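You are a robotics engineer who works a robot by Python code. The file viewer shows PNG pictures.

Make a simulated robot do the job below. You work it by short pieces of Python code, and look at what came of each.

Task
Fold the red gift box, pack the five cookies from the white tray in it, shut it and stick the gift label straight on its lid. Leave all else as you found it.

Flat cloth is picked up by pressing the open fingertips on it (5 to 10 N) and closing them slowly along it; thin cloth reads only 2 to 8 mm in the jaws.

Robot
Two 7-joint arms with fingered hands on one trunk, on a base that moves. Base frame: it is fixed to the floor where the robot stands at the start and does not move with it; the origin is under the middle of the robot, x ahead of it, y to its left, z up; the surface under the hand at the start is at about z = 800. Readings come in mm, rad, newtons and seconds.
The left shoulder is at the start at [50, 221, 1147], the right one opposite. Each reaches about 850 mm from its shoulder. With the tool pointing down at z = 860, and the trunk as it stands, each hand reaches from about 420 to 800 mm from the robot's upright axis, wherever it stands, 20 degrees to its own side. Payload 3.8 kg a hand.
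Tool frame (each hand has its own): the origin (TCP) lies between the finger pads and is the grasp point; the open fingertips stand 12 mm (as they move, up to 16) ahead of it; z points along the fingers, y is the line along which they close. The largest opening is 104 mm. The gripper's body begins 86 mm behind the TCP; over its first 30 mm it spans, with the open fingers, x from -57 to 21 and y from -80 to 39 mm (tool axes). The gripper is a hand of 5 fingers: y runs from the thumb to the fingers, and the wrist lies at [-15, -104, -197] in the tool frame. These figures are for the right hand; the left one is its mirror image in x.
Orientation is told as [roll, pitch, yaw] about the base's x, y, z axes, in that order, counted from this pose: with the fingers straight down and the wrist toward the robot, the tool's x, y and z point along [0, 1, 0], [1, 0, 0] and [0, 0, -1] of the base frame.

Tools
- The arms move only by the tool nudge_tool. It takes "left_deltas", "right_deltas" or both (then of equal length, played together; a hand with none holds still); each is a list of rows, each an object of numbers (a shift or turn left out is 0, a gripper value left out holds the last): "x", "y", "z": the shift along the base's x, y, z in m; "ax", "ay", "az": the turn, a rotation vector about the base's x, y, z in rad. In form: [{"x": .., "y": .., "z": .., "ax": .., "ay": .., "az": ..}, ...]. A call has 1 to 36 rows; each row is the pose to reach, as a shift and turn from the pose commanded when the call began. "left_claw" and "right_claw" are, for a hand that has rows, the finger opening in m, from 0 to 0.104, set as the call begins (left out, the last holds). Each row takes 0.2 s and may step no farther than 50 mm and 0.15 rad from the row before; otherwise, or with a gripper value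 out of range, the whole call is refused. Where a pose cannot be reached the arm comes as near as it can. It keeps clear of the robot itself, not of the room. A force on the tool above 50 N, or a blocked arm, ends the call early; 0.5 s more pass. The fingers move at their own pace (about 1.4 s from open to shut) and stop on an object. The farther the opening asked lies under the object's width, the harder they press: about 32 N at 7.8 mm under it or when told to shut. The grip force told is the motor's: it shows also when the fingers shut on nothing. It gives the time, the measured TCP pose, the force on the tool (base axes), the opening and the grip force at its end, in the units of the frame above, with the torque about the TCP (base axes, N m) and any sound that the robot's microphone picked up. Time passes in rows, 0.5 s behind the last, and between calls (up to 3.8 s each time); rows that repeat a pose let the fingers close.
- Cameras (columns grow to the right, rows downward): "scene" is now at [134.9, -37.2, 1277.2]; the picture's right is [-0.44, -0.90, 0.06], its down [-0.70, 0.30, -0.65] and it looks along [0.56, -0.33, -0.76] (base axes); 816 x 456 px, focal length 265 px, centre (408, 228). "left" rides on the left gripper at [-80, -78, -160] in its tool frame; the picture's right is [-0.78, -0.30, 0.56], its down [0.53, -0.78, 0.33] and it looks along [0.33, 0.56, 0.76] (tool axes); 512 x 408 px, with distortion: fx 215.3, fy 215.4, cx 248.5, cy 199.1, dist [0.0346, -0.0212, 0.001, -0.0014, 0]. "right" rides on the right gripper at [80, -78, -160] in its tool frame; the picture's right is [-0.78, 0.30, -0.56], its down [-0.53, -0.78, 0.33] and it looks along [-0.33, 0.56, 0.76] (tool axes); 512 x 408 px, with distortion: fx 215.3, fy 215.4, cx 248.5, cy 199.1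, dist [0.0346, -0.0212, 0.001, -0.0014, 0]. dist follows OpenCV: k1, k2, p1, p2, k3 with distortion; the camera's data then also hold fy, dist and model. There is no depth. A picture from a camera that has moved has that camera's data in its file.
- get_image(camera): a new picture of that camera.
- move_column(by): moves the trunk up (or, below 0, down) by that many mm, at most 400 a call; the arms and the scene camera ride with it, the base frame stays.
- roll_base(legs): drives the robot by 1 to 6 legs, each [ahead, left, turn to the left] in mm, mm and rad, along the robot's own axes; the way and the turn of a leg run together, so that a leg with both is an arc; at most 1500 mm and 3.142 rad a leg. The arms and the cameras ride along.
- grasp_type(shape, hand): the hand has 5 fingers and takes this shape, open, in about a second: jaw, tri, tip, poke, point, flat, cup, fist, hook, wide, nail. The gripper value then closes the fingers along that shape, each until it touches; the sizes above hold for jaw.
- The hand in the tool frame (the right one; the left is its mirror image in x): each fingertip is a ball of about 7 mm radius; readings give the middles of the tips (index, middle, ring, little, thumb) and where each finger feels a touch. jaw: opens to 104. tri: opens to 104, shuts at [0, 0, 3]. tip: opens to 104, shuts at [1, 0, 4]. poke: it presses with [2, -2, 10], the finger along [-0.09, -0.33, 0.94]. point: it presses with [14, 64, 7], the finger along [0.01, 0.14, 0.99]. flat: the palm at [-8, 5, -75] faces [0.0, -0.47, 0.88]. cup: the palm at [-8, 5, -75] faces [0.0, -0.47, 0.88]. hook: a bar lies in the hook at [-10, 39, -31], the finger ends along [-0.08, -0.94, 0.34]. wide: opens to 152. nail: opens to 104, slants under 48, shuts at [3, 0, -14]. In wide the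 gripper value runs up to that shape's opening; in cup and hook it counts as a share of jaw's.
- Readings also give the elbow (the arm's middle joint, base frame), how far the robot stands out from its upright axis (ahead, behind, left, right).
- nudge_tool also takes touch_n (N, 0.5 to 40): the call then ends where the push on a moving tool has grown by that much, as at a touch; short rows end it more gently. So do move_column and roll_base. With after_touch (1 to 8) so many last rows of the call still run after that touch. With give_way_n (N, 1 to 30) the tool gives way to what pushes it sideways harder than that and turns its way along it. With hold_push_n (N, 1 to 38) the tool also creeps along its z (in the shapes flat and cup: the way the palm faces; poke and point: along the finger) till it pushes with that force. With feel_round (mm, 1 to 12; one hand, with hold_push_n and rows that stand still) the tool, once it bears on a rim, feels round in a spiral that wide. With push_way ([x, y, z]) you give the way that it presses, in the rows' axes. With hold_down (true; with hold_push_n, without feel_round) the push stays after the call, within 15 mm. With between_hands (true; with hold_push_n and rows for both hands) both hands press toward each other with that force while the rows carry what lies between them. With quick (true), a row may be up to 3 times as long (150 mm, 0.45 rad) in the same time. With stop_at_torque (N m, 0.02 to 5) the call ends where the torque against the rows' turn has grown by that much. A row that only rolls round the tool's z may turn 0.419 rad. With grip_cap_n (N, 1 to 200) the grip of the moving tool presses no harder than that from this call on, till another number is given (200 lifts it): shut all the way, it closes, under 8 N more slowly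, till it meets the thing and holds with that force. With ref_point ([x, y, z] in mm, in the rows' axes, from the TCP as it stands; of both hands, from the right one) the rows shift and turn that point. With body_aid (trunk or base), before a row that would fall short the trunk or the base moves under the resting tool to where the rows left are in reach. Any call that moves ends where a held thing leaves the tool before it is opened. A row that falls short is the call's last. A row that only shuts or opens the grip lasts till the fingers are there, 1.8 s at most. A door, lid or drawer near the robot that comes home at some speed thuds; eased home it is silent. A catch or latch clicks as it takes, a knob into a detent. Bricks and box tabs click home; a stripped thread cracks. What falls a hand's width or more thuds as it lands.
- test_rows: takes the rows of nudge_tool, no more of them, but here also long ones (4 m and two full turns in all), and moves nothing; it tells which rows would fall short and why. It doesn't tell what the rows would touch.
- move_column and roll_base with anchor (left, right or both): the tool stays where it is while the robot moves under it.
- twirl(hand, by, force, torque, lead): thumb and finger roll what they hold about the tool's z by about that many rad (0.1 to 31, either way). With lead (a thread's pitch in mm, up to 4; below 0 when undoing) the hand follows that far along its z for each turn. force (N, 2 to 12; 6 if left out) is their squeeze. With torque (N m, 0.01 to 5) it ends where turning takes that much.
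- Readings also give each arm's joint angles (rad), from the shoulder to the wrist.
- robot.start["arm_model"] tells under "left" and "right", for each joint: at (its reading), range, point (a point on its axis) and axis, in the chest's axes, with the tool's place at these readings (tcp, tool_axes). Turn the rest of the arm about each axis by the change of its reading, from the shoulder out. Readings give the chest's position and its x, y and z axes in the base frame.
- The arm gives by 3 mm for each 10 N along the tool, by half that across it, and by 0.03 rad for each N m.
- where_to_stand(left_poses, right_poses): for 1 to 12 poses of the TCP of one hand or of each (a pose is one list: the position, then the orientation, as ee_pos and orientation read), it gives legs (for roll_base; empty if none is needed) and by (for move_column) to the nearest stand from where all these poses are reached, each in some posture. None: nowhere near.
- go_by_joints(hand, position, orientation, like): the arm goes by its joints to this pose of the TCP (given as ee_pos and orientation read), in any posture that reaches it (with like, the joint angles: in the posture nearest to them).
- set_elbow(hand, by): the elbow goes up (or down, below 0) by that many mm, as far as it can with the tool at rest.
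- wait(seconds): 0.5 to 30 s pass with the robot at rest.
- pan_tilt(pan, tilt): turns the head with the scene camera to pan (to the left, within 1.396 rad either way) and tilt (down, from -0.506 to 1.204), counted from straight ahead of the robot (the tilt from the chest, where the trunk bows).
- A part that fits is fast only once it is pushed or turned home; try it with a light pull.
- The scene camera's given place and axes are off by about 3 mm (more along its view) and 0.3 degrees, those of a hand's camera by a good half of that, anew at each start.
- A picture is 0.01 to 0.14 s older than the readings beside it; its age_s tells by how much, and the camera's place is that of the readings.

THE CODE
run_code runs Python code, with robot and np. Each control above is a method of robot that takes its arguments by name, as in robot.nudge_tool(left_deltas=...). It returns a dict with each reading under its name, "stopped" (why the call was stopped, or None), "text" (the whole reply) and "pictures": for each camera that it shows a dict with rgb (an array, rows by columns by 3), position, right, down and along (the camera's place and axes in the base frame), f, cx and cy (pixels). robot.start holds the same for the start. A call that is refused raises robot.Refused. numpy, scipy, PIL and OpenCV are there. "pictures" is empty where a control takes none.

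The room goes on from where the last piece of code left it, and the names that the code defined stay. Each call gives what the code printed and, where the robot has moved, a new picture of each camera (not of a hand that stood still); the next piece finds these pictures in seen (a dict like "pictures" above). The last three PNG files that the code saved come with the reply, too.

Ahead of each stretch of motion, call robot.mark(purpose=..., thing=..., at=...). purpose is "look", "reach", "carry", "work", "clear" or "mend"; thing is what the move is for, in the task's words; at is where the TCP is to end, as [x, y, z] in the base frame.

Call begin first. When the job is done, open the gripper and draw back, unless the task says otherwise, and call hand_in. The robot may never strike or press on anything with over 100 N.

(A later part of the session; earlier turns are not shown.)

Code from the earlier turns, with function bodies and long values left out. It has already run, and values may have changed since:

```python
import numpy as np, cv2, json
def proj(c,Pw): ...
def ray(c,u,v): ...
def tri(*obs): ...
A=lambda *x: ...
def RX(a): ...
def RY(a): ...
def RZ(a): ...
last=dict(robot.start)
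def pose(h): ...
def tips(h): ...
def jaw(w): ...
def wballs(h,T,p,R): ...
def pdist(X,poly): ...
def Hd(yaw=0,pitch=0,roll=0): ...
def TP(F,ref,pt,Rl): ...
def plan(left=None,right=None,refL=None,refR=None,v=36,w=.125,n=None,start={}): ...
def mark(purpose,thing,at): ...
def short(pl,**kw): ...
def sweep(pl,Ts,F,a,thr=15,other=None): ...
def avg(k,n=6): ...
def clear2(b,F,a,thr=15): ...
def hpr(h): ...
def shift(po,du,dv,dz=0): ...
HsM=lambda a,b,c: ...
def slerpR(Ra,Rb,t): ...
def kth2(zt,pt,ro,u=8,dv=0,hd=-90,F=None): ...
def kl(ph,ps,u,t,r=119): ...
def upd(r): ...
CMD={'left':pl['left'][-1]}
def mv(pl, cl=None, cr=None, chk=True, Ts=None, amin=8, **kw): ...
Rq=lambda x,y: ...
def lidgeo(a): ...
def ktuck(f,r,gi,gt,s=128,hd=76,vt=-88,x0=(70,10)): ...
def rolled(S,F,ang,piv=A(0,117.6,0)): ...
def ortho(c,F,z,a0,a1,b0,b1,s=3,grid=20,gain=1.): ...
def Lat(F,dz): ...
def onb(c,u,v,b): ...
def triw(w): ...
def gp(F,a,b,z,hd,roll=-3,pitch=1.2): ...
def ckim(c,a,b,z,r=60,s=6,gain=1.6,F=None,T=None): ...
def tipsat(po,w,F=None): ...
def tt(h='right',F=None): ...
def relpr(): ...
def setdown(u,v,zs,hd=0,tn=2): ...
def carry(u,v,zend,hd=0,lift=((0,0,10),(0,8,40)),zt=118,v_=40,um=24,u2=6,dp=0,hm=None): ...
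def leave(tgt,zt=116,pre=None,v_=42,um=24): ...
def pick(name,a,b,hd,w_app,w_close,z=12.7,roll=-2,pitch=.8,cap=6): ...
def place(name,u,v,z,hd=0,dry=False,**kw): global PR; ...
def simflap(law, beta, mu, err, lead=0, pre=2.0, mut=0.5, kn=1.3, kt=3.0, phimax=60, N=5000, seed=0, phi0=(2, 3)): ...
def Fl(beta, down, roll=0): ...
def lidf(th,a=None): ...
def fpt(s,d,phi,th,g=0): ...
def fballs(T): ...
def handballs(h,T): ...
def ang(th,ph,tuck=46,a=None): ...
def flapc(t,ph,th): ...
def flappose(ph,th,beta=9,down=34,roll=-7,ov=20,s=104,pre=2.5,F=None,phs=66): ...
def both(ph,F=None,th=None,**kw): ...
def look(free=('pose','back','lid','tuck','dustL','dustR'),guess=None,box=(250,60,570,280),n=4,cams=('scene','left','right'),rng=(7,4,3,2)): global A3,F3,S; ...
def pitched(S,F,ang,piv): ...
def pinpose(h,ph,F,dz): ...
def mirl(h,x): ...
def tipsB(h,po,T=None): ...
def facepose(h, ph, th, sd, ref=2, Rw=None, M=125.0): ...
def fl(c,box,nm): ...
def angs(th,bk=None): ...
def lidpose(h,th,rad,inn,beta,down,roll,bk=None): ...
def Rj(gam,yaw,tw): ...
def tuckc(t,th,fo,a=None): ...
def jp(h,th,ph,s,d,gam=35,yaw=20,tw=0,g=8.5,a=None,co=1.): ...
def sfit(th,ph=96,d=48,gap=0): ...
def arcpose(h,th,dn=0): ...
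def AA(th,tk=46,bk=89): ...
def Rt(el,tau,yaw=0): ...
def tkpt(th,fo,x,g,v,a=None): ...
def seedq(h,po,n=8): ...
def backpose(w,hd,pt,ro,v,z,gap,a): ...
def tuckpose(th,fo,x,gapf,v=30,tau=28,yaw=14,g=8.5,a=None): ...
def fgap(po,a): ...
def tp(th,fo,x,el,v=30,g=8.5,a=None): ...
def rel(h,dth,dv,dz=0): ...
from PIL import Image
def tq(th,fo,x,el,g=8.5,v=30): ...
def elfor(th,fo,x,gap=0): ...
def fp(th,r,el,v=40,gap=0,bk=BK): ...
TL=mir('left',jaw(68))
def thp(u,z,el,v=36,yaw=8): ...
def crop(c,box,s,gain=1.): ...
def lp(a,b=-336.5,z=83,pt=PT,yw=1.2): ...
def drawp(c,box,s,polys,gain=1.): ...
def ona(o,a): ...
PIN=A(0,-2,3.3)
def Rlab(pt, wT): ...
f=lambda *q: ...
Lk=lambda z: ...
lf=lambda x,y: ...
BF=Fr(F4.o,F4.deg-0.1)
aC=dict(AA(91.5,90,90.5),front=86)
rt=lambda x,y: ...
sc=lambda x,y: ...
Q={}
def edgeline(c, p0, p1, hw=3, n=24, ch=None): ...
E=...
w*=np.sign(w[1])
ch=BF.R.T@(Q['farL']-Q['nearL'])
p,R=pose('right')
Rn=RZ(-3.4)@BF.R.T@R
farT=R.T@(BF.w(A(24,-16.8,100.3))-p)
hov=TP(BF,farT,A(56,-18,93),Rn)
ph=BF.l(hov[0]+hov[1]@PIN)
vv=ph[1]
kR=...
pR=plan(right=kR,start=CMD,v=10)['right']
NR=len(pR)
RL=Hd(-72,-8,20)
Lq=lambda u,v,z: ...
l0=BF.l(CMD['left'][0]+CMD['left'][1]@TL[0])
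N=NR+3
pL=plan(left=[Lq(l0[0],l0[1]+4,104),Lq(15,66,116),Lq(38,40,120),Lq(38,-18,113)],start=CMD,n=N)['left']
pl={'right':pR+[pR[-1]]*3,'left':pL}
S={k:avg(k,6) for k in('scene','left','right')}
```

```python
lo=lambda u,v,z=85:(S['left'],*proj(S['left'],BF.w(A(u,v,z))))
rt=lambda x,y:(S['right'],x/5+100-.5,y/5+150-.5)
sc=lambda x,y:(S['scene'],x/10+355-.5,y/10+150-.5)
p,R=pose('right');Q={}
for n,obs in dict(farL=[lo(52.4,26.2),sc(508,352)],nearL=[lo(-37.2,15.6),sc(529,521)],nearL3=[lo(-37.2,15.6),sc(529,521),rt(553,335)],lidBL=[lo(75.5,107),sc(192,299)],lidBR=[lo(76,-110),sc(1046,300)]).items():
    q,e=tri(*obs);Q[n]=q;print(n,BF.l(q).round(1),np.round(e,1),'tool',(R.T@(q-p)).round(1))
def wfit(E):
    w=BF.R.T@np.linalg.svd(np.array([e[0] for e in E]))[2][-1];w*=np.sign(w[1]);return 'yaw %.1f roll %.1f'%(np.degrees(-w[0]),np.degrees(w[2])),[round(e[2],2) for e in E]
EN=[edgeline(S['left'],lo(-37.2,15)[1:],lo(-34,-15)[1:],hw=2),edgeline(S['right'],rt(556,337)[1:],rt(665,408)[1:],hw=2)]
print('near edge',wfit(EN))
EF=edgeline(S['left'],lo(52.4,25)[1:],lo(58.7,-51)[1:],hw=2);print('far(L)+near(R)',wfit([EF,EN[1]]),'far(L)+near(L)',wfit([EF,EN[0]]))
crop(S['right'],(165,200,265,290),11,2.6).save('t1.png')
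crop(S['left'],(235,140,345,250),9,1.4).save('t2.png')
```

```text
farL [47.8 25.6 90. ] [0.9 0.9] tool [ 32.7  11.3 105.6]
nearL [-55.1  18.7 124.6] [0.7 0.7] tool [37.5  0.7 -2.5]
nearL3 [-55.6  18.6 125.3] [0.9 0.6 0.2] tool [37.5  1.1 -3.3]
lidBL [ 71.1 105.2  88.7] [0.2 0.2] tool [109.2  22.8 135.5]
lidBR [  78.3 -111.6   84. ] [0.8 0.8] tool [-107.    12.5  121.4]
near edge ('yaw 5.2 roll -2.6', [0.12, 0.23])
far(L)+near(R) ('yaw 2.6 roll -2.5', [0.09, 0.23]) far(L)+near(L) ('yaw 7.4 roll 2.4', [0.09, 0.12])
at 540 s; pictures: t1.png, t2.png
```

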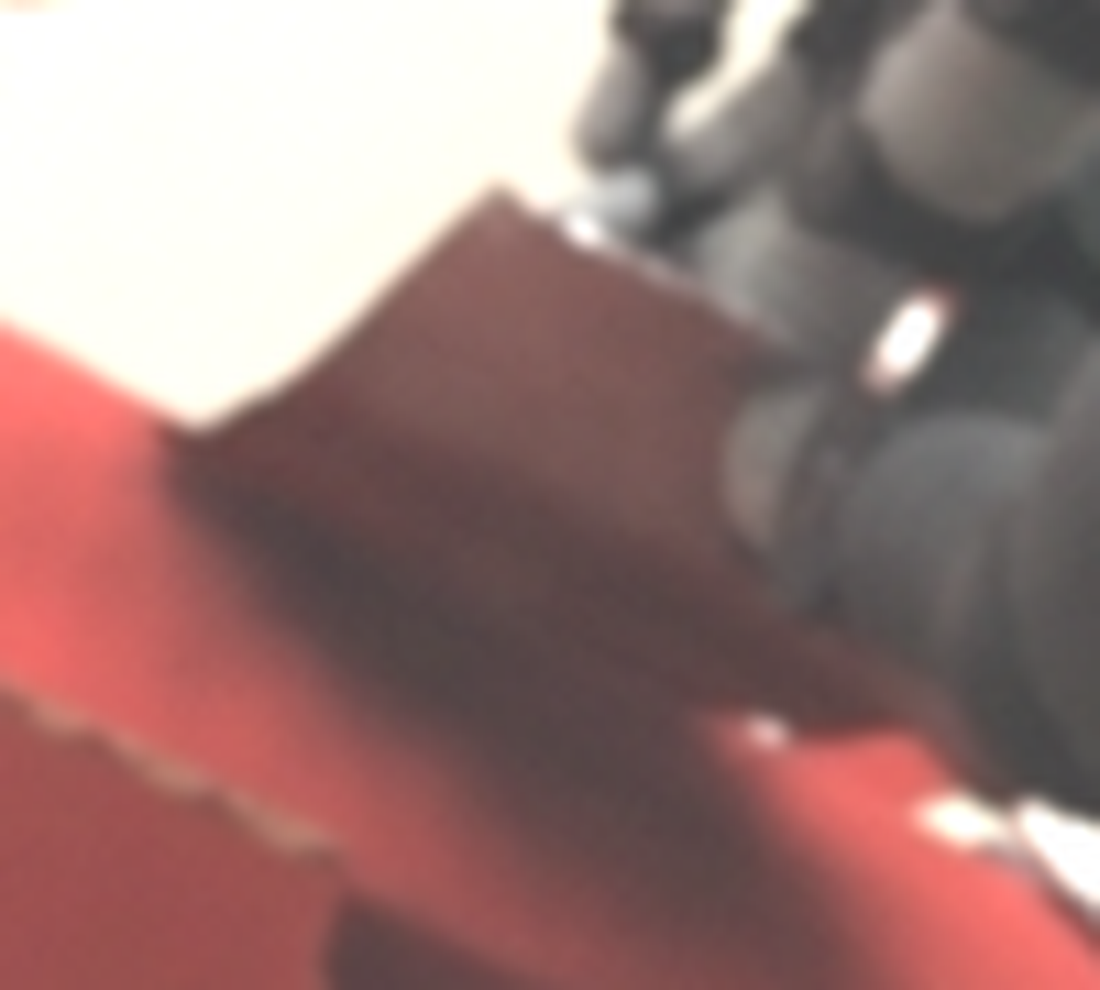

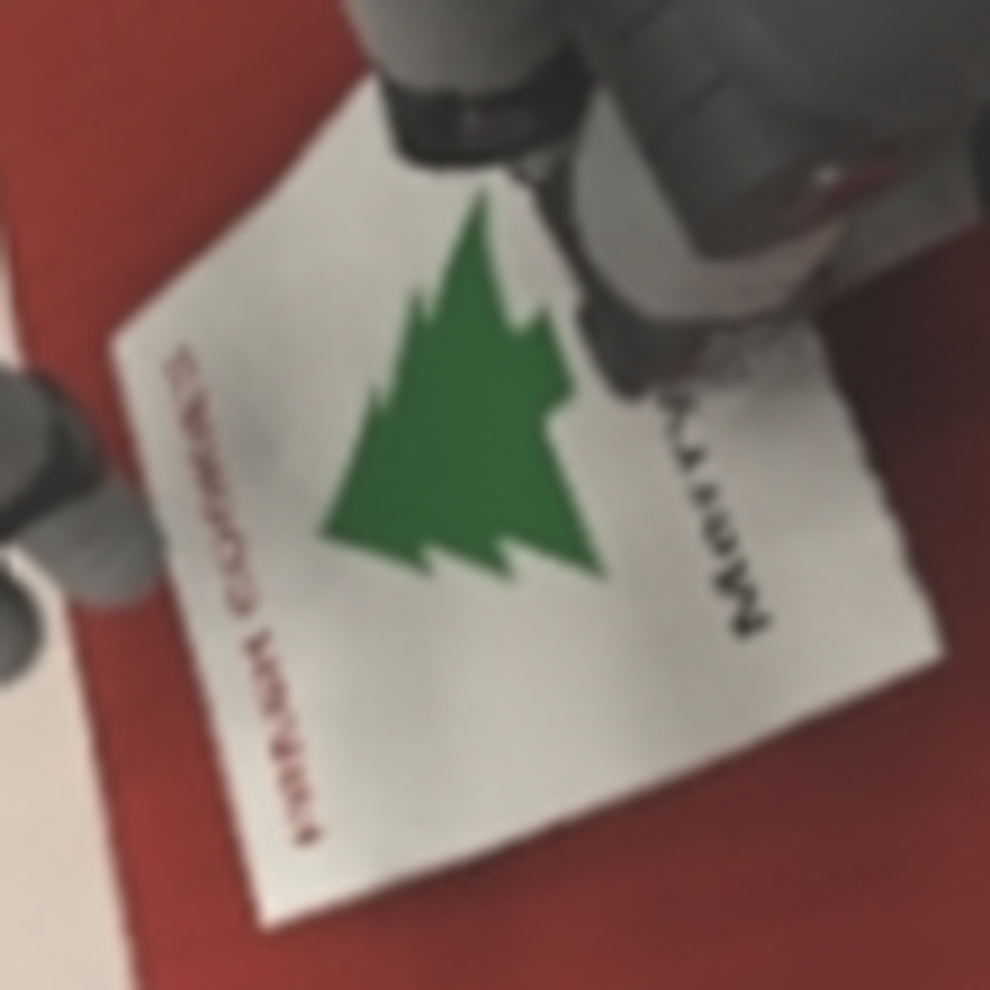

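```python
p,R=pose('right');CMD['right']=(p,R);pn=BF.l(p+R@PIN)
Rn=RZ(-3.9)@RX(1.5)@BF.R.T@R
k=TP(BF,PIN,pn+A(2.5,0.8,2),Rn)
pl=plan(right=[k],start=CMD,n=3);pl['right'].append(k)
mark('work','square the gift label on the lid',k[0])
r=mv(pl)
tt('right',BF)
S={k_:avg(k_,6) for k_ in('scene','left','right')}
Image.fromarray(ortho(S['left'],BF,85,-100,100,-130,130,s=4,grid=20,gain=1.3)).save('t1.png')
crop(S['scene'],(355,150,485,250),10).save('t3.png')
crop(S['right'],(165,200,265,290),11,2.6).save('t2.png')
```

```text
stopped: None t 541.2
  right B [-46.3 -17.3 124.8] F [-0.4  0.1  0.7] M [ 0.02  0.01 -0.01] w 0.0 g 11.9 q [ 0.3  0.3 -0.7  1.8  1.7  0.7 -1.6]
  > right_touch: [[6.9, 1.1, 2.2], [-10.8, 1.4, 3.2], -, -, [0.2, 0.0, 3.1]]
  > right joints allow a turn about the tool's z of: [1.047, -1.396]
  > stops so far: 1
right tips [[-42.5, -10.1, 127.9], [-39.7, -27.8, 128.8], [-46.1, -17.1, 119.1]] touch [[-44.1, -10.3, 125.1], [-42.3, -28.0, 124.5], None, None, [-43.4, -17.0, 123.5]]
at 541 s; pictures: scene, right, t1.png, t3.png, t2.png
```

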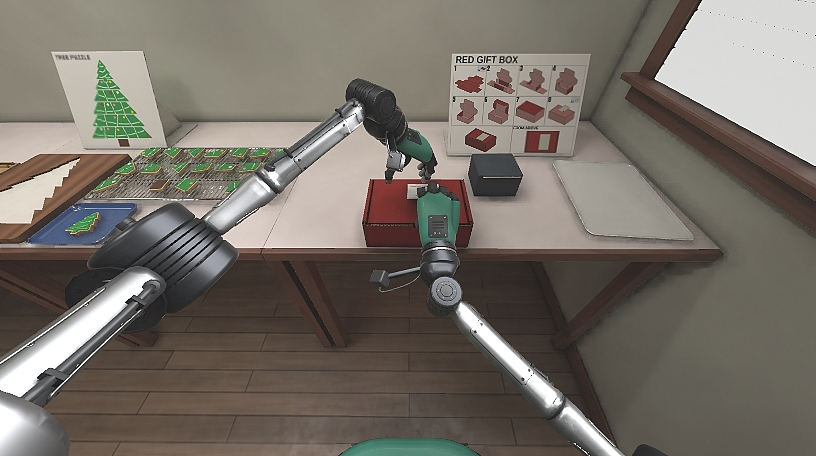

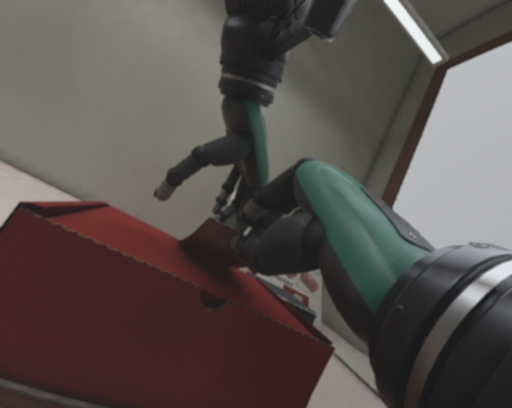

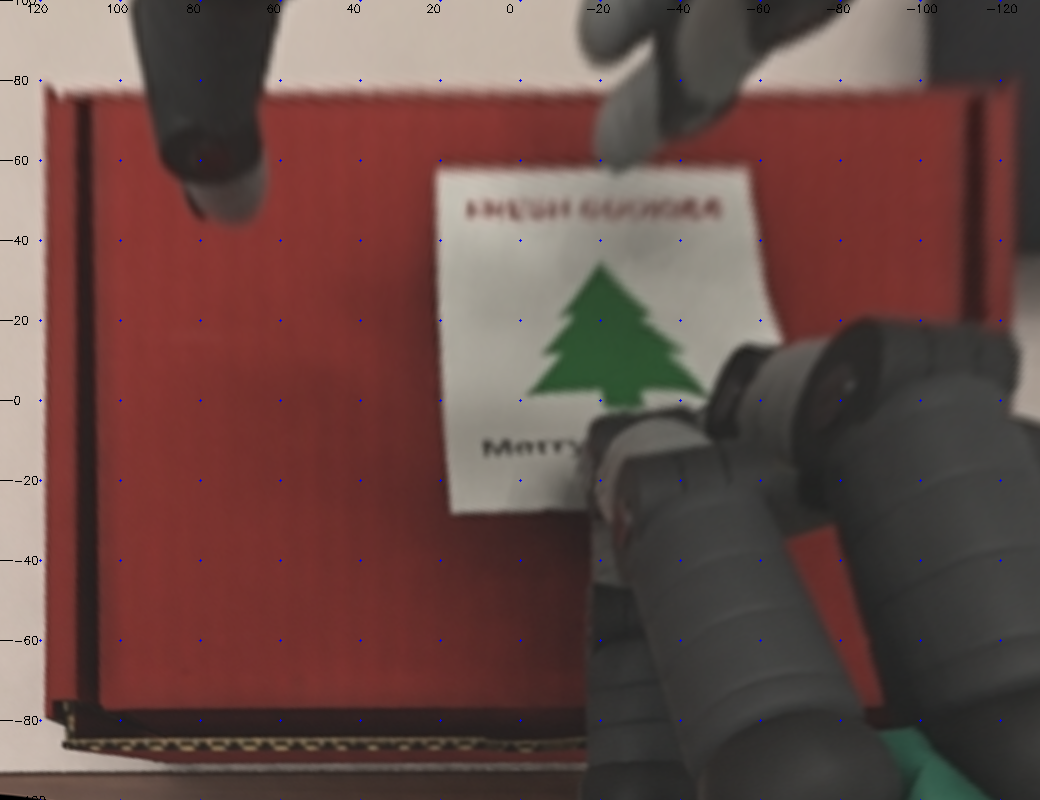

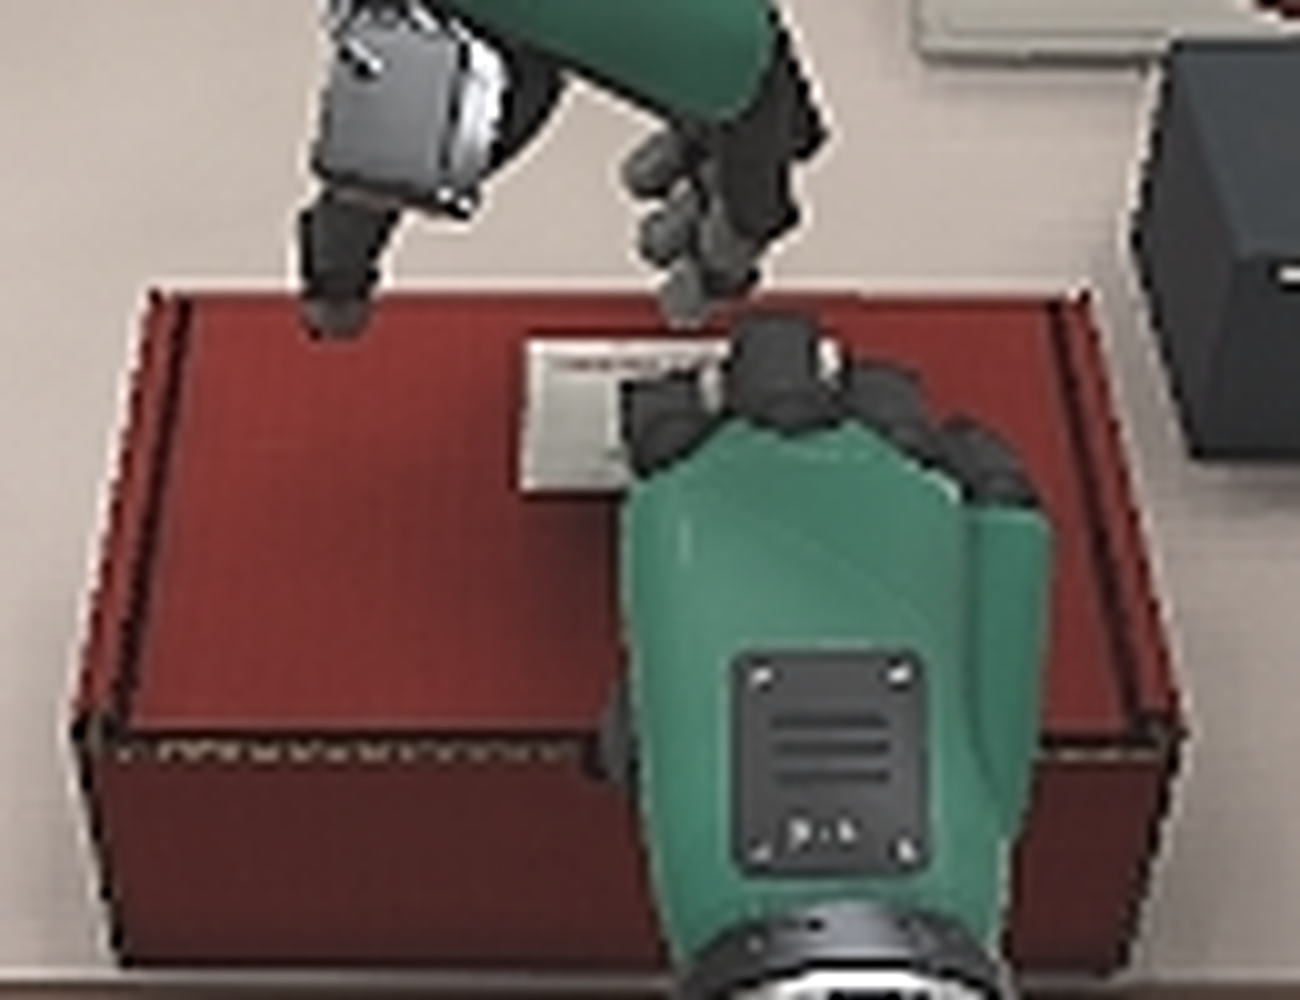

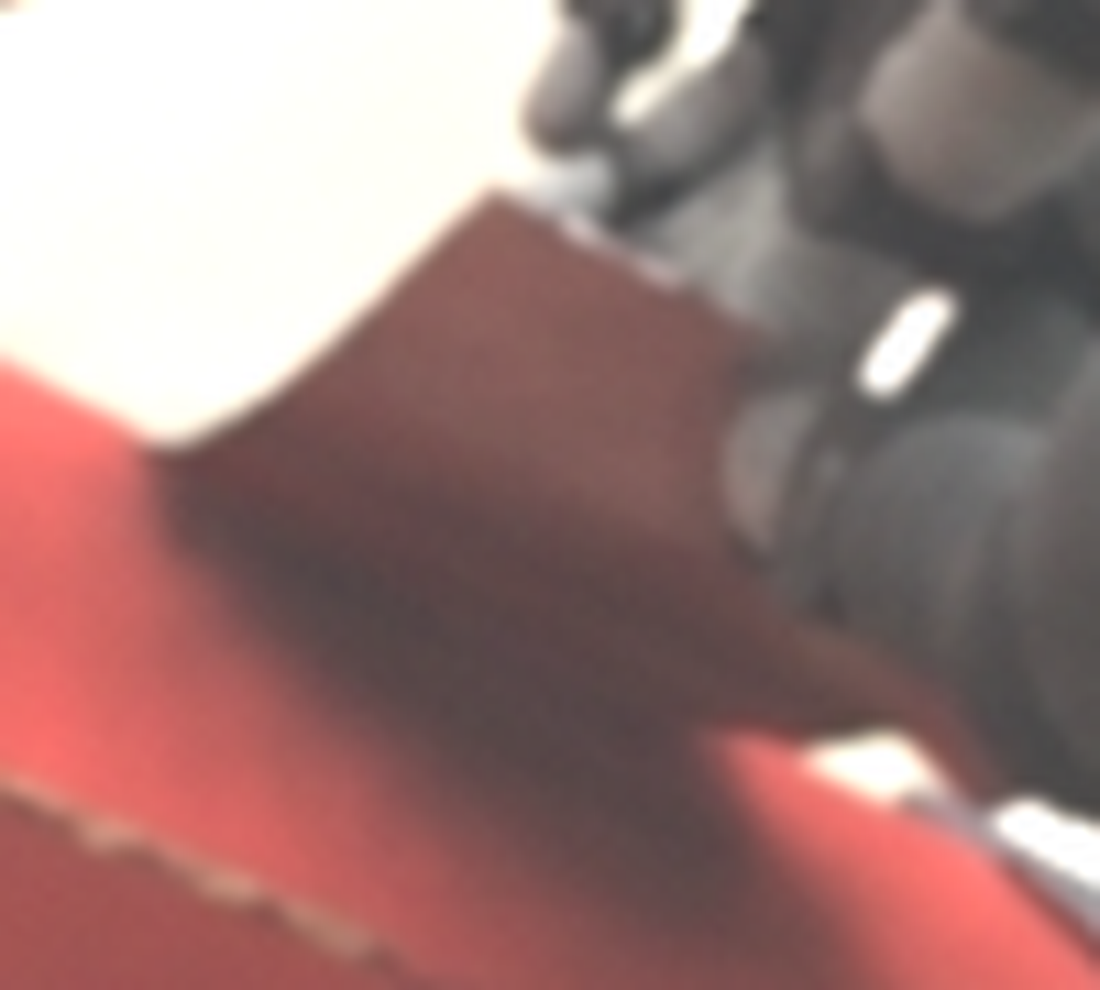

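```python
p,R=pose('right');CMD['right']=(p,R);Rn=BF.R.T@R;pn=BF.l(p+R@PIN)
r1=TP(BF,PIN,A(-46.5,pn[1],112),Rn)
print(clear2(wballs('right',jaw(0),*r1),BF,aC,20),clear2(wballs('right',jaw(18),*r1),BF,aC,20))
pR=plan(right=[r1],start=CMD,n=3)['right']
CMD['left']=pose('left')
pL=[Lq(36,-18.5,109),Lq(33,-18,105),Lq(30,-18,102)]+[Lq(29,-18,z) for z in (99,96.5,94,92,90,88,86,84.5)]
pl={'right':pR+[r1]*(len(pL)-3),'left':pL}
mark('work','press the gift label on the lid',Lq(29,-18,90)[0])
r=mv(pl,touch_n=12)
tt('right',BF);tt('left',BF)
S={k_:avg(k_,6) for k_ in('scene','left','right')}
Image.fromarray(ortho(S['left'],BF,85,-100,100,-130,130,s=4,grid=20,gain=1.3)).save('t1.png')
crop(S['right'],(165,200,265,290),11,2.6).save('t2.png')
```

```text
{'front:t1': 20, 'front:t2': 13, 'lid:t2': 16, 'tuck:t2': 16} {'front:t1': 20, 'front:t2': 7, 'lid:t2': 9, 'tuck:t2': 10}
stopped: stopped in row 11 (left hand): the force on the tool changed by as much as was asked; the commanded pose now lies on the row's line, as far along as the tool got t 544.0
  right B [-48.3 -17.8 114.9] F [-0.6 -0.1 -0.4] M [-0.02 -0.02  0.01] w 0.0 g 12.1 q [ 0.3  0.3 -0.7  1.8  1.7  0.7 -1.5]
  left B [ 19.7  19.9 103.6] F [1.1 0.5 1.7] M [-0.06 -0.02  0.05] w 69.4 g 0.1 q [ 1.2  0.2 -1.   1.2  0.9 -1.2 -0.6]
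  > left_touch: [[-9.5, 46.1, 10.9], -, -, -, -]
  > right_touch: [[4.3, 0.3, 2.7], [-11.0, 1.1, 3.4], -, -, [-0.1, 0.4, 2.6]]
  > left joints allow a turn about the tool's z of: [0.698, -2.443]
  > right joints allow a turn about the tool's z of: [1.047, -1.396]
  > stops so far: 1
  > stopped in row 11 (left hand): the force on the tool changed by as much as was asked; the commanded pose now lies on the row's line, as far along as the tool got
  off left [ 0.6 -1.1  8.6] 0.8
right tips [[-43.1, -12.3, 118.5], [-42.2, -28.8, 118.8], [-47.9, -17.9, 108.6]] touch [[-45.9, -13.4, 114.2], [-44.3, -28.6, 114.2], None, None, [-45.8, -17.8, 114.2]]
left tips [[30.2, -21.0, 91.9], [45.7, -15.1, 98.6], [5.6, 59.8, 106.5]] touch [[30.5, -23.3, 84.7], None, None, None, None]
at 544 s; pictures: scene, right, left, t1.png, t2.png
```

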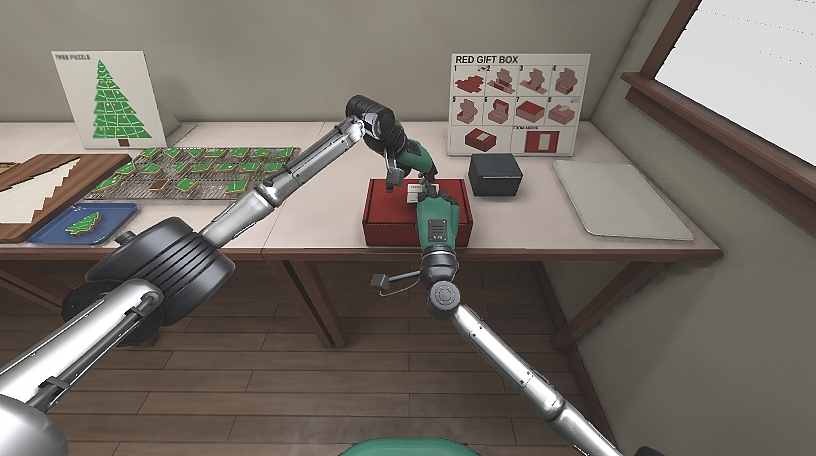

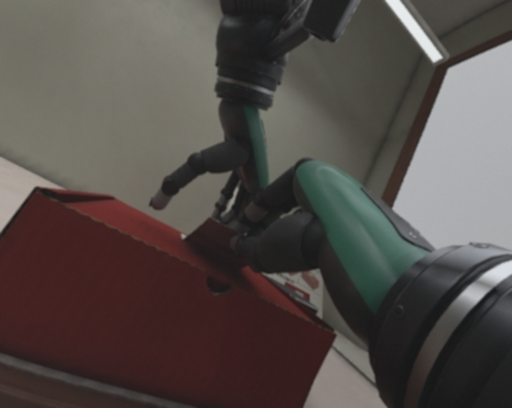

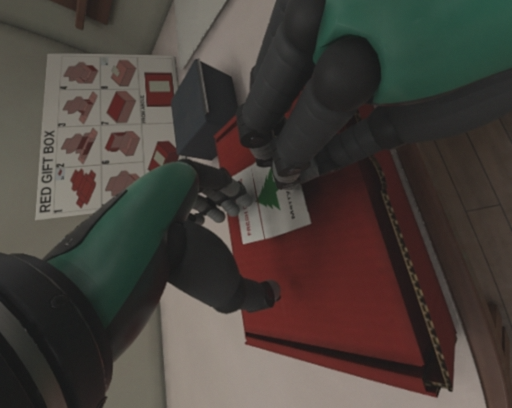

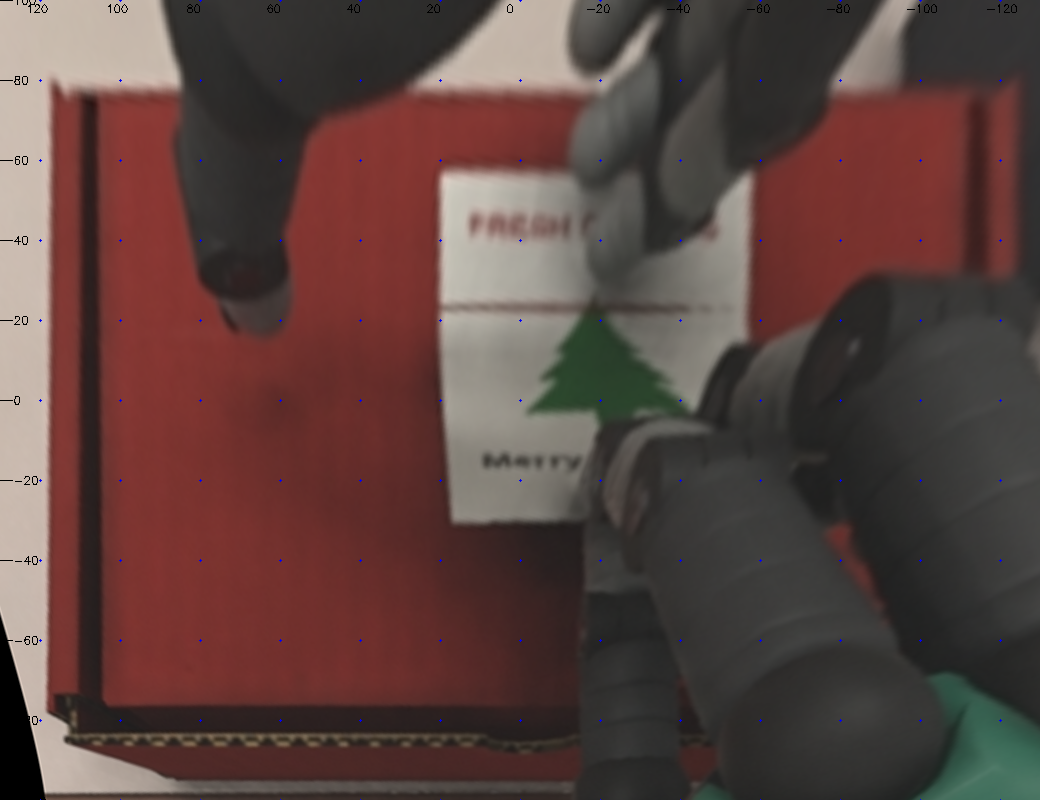

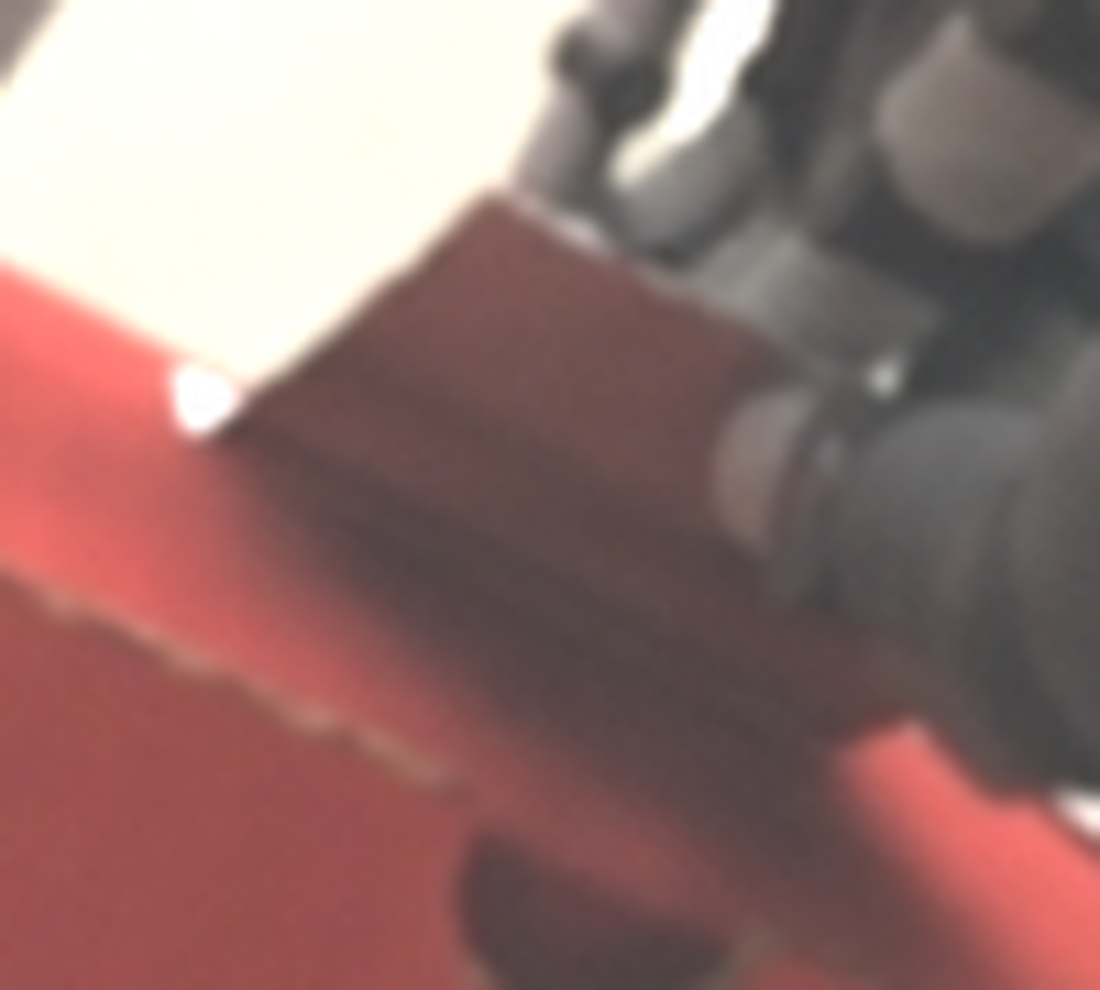

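```python
p,R=pose('right');pl_,Rl_=pose('left');CMD['right']=(p,R);CMD['left']=(pl_,Rl_)
r1=(p+A(0,0,3.5),R)
pl={'right':[(p+A(0,0,2),R)]+[r1]*4,'left':[(pl_+A(0,0,-z),Rl_) for z in (2.5,5,5.5,5.5,5.5)]}
mark('clear','gift label',r1[0])
r=mv(pl,cr=22,chk=False)
tt('right',BF);tt('left',BF)
S={k_:avg(k_,6) for k_ in('scene','left','right')}
Image.fromarray(ortho(S['left'],BF,85,-100,100,-130,130,s=4,grid=20,gain=1.3)).save('t1.png')
crop(S['right'],(165,190,285,290),10,2.6).save('t2.png')
crop(S['left'],(220,130,370,260),8,1.6).save('t3.png')
```

```text
stopped: None t 545.5
  right B [-48.  -18.  120.4] F [ 1.7 -0.1 -0.7] M [ 0.01 -0.02 -0.03] w 28.7 g 0.1 q [ 0.3  0.3 -0.7  1.8  1.7  0.7 -1.6]
  left B [ 19.3  19.4 103.1] F [-0.1 -0.6  9.6] M [-0.4  -0.07 -0.02] w 68.8 g 0.0 q [ 1.2  0.2 -1.   1.2  0.9 -1.2 -0.6]
  > left_mean force: [-0.64, -0.36, 9.36]
  > left_touch: [[-9.1, 45.7, 10.8], -, -, -, -]
  > right_mean force: [3.06, -0.46, -1.04]
  > right_touch: [-, -, -, -, [1.1, -18.3, 0.8]]
  > left joints allow a turn about the tool's z of: [0.698, -2.443]
  > right joints allow a turn about the tool's z of: [1.047, -1.396]
  > stops so far: 1
  off right [ 0.3 -0.2  2. ] 0.3
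  off left [-0.4 -0.4  5. ] 0.3
right tips [[-37.9, -12.8, 135.6], [-36.6, -28.8, 135.7], [-55.2, -17.3, 96.7]] touch [None, None, None, None, [-54.7, -16.8, 103.4]]
left tips [[30.7, -20.0, 92.7], [45.3, -15.6, 98.3], [5.2, 59.4, 105.8]] touch [[30.3, -23.3, 84.7], None, None, None, None]
at 546 s; pictures: scene, right, t1.png, t2.png, t3.png
```

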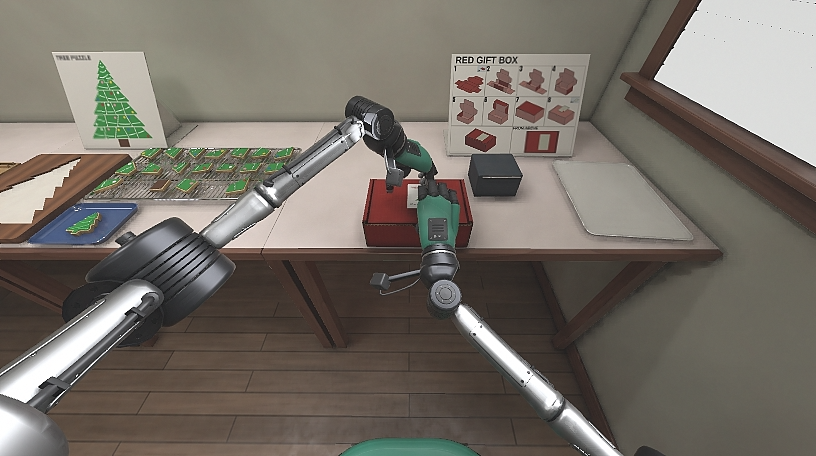

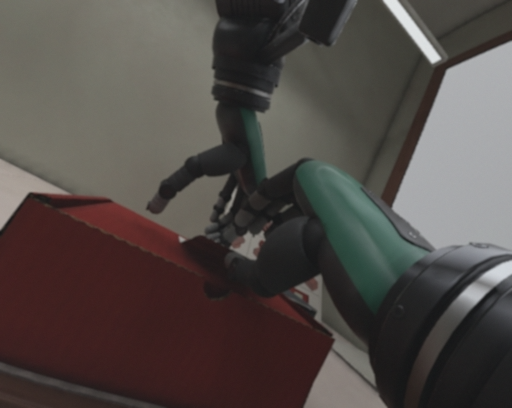

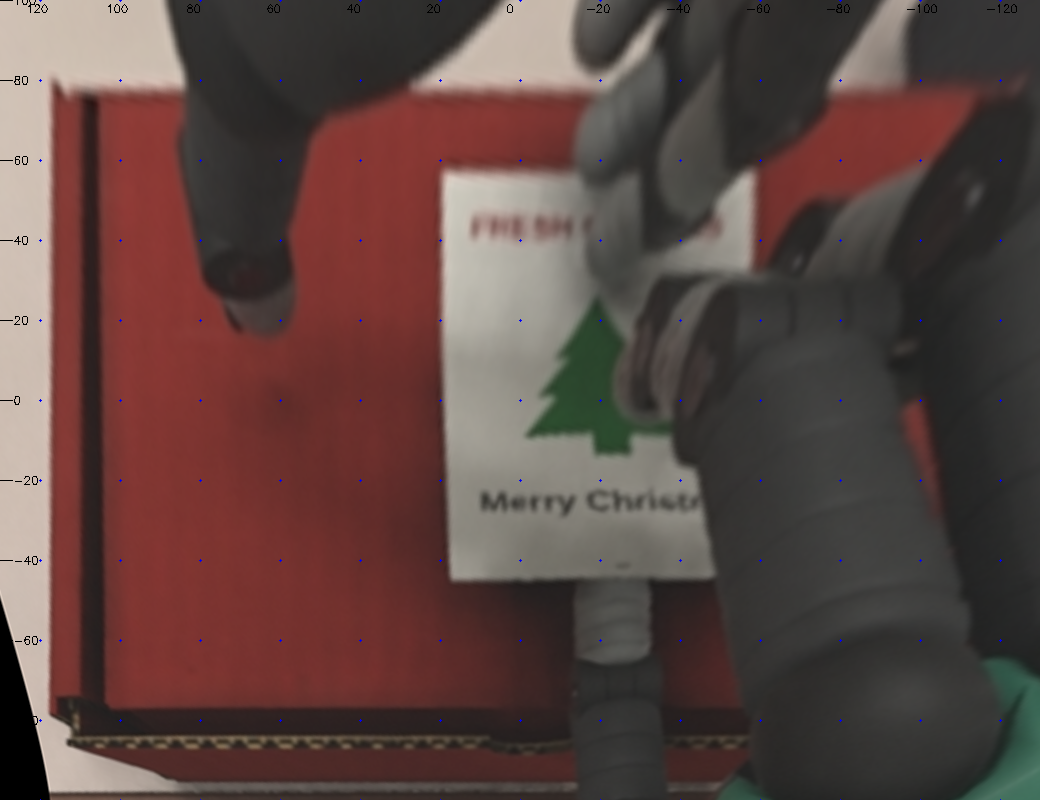

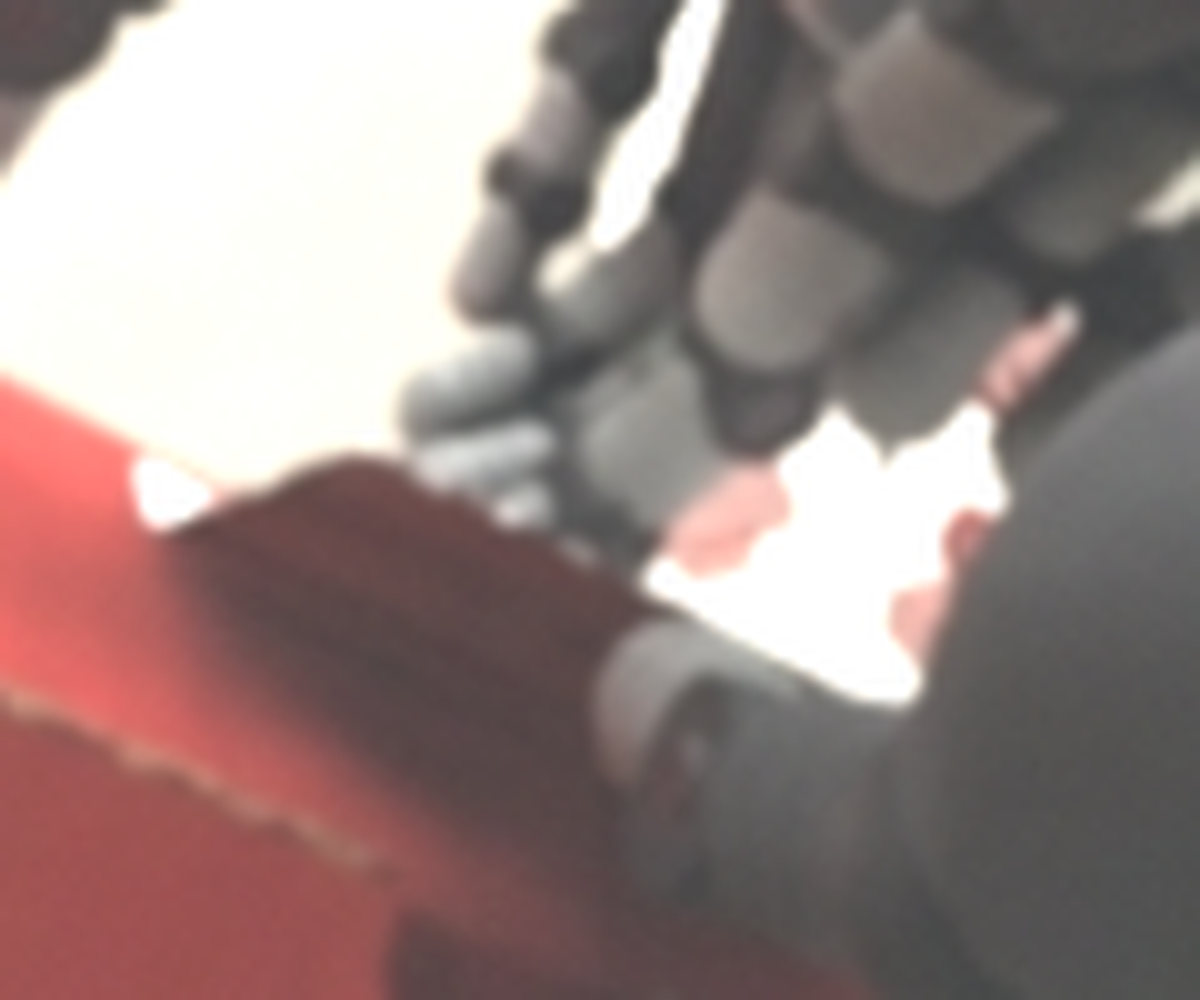

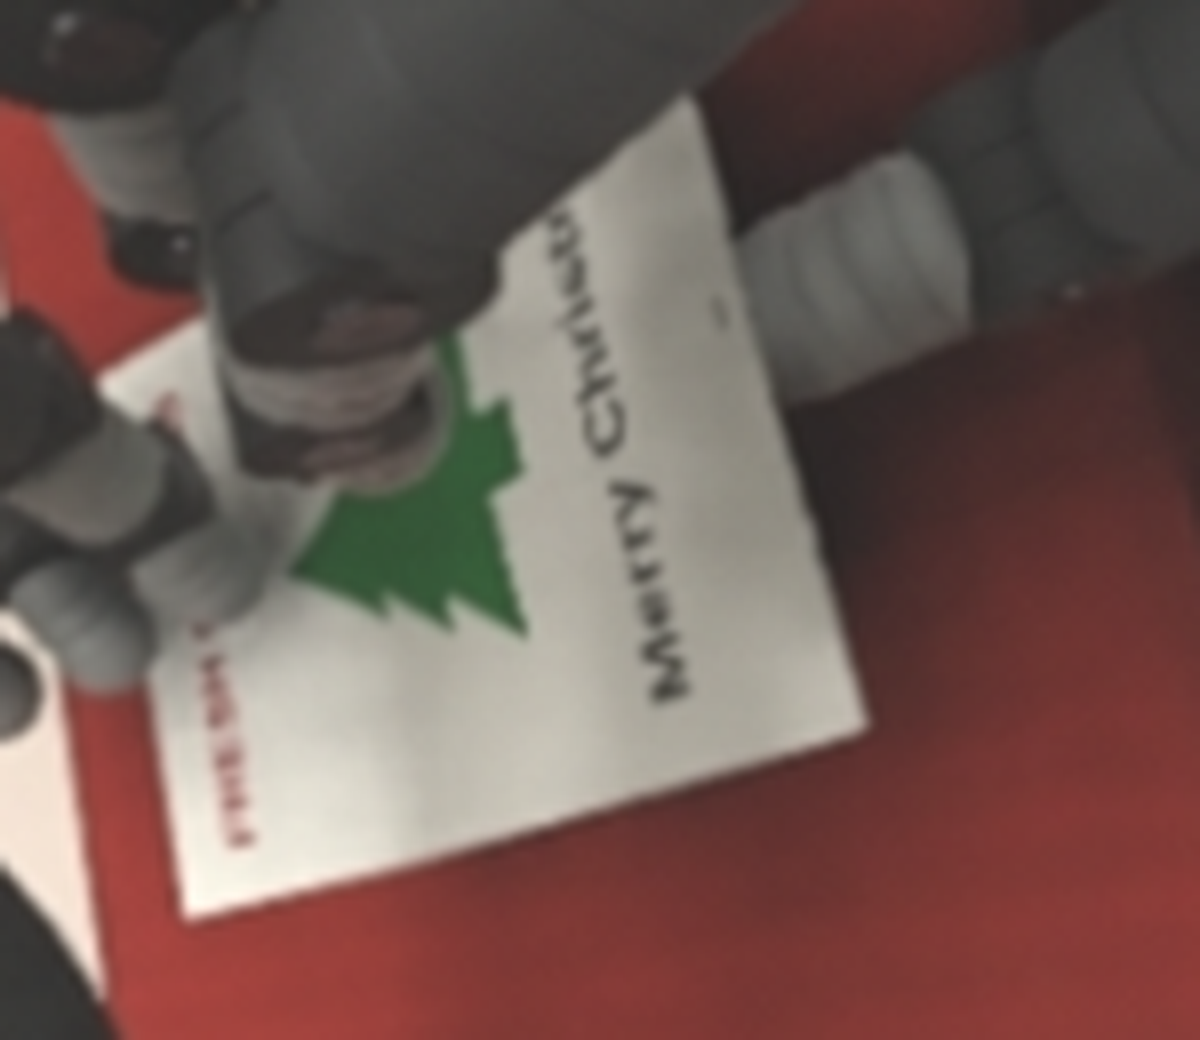

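```python
Lc_=CMD['left'];L2=(Lc_[0]+A(0,0,-4.5),Lc_[1])
mark('work','press the gift label on the lid',L2[0])
r=mv({'left':[(Lc_[0]+A(0,0,-2.5),Lc_[1]),L2]},chk=False)
p,R=pose('right');CMD['right']=(p,R);th_=tips('right')[4].copy();tb=BF.l(p+R@th_);Rn=BF.R.T@R
k=TP(BF,th_,tb+A(-22,0,3),RY(9)@Rn)
print(hpr('right'),np.degrees(np.arcsin((BF.R.T@k[1])[2,1])),clear2(wballs('right',tips('right'),*k),BF,aC,12))
pl=plan(right=[k],start=CMD,n=8)
mark('clear','gift label',k[0])
r=mv(pl,chk=False,touch_n=10)
tt('right',BF);tt('left',BF);print(last['left_ft_force'])
S={k_:avg(k_,6) for k_ in('scene','left','right')}
Image.fromarray(ortho(S['left'],BF,85,-100,100,-130,130,s=4,grid=20,gain=1.3)).save('t1.png')
crop(S['right'],(150,180,285,290),9,2.6).save('t2.png')
```

```text
stopped: None t 546.7
  left B [ 19.7  17.5 102.1] F [ 0.8  0.9 14.6] M [-0.65 -0.16 -0.02] w 67.5 g 0.1 q [ 1.2  0.3 -1.   1.2  0.9 -1.2 -0.6]
  > left_touch: [[-9.2, 44.0, 10.6], -, -, -, -]
  > right_touch: [-, -, -, -, [0.8, -10.1, 3.3]]
  > left joints allow a turn about the tool's z of: [0.698, -1.396]
  > stops so far: 1
  off left [ 0.  -2.4  8.5] 0.9
(np.float64(2.4), np.float64(66.0), np.float64(1.4)) 57.005293857398584 {}
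stopped: None t 549.6
  right B [-67.1 -17.4 121.2] F [-0.1  1.3 -0.5] M [-0.03  0.01 -0.03] w 22.4 g 0.1 q [ 0.2  0.3 -0.7  2.   2.   0.8 -1.9]
  > left_touch: [[-10.2, 44.7, 10.6], -, -, -, -]
  > right joints allow a turn about the tool's z of: [0.873, -1.047]
  > stops so far: 1
  off right [ 1.5 -0.2  0.9] 0.2
right tips [[-54.7, -12.1, 134.6], [-53.3, -28.1, 134.5], [-74.6, -17.3, 103.4]] touch [None, None, None, None, None]
left tips [[28.9, -20.3, 94.6], [44.6, -15.4, 100.1], [4.6, 59.7, 106.7]] touch [[28.2, -22.7, 86.4], None, None, None, None]
[0.0, 3.2, 16.0]
at 550 s; pictures: scene, right, t1.png, t2.png
```

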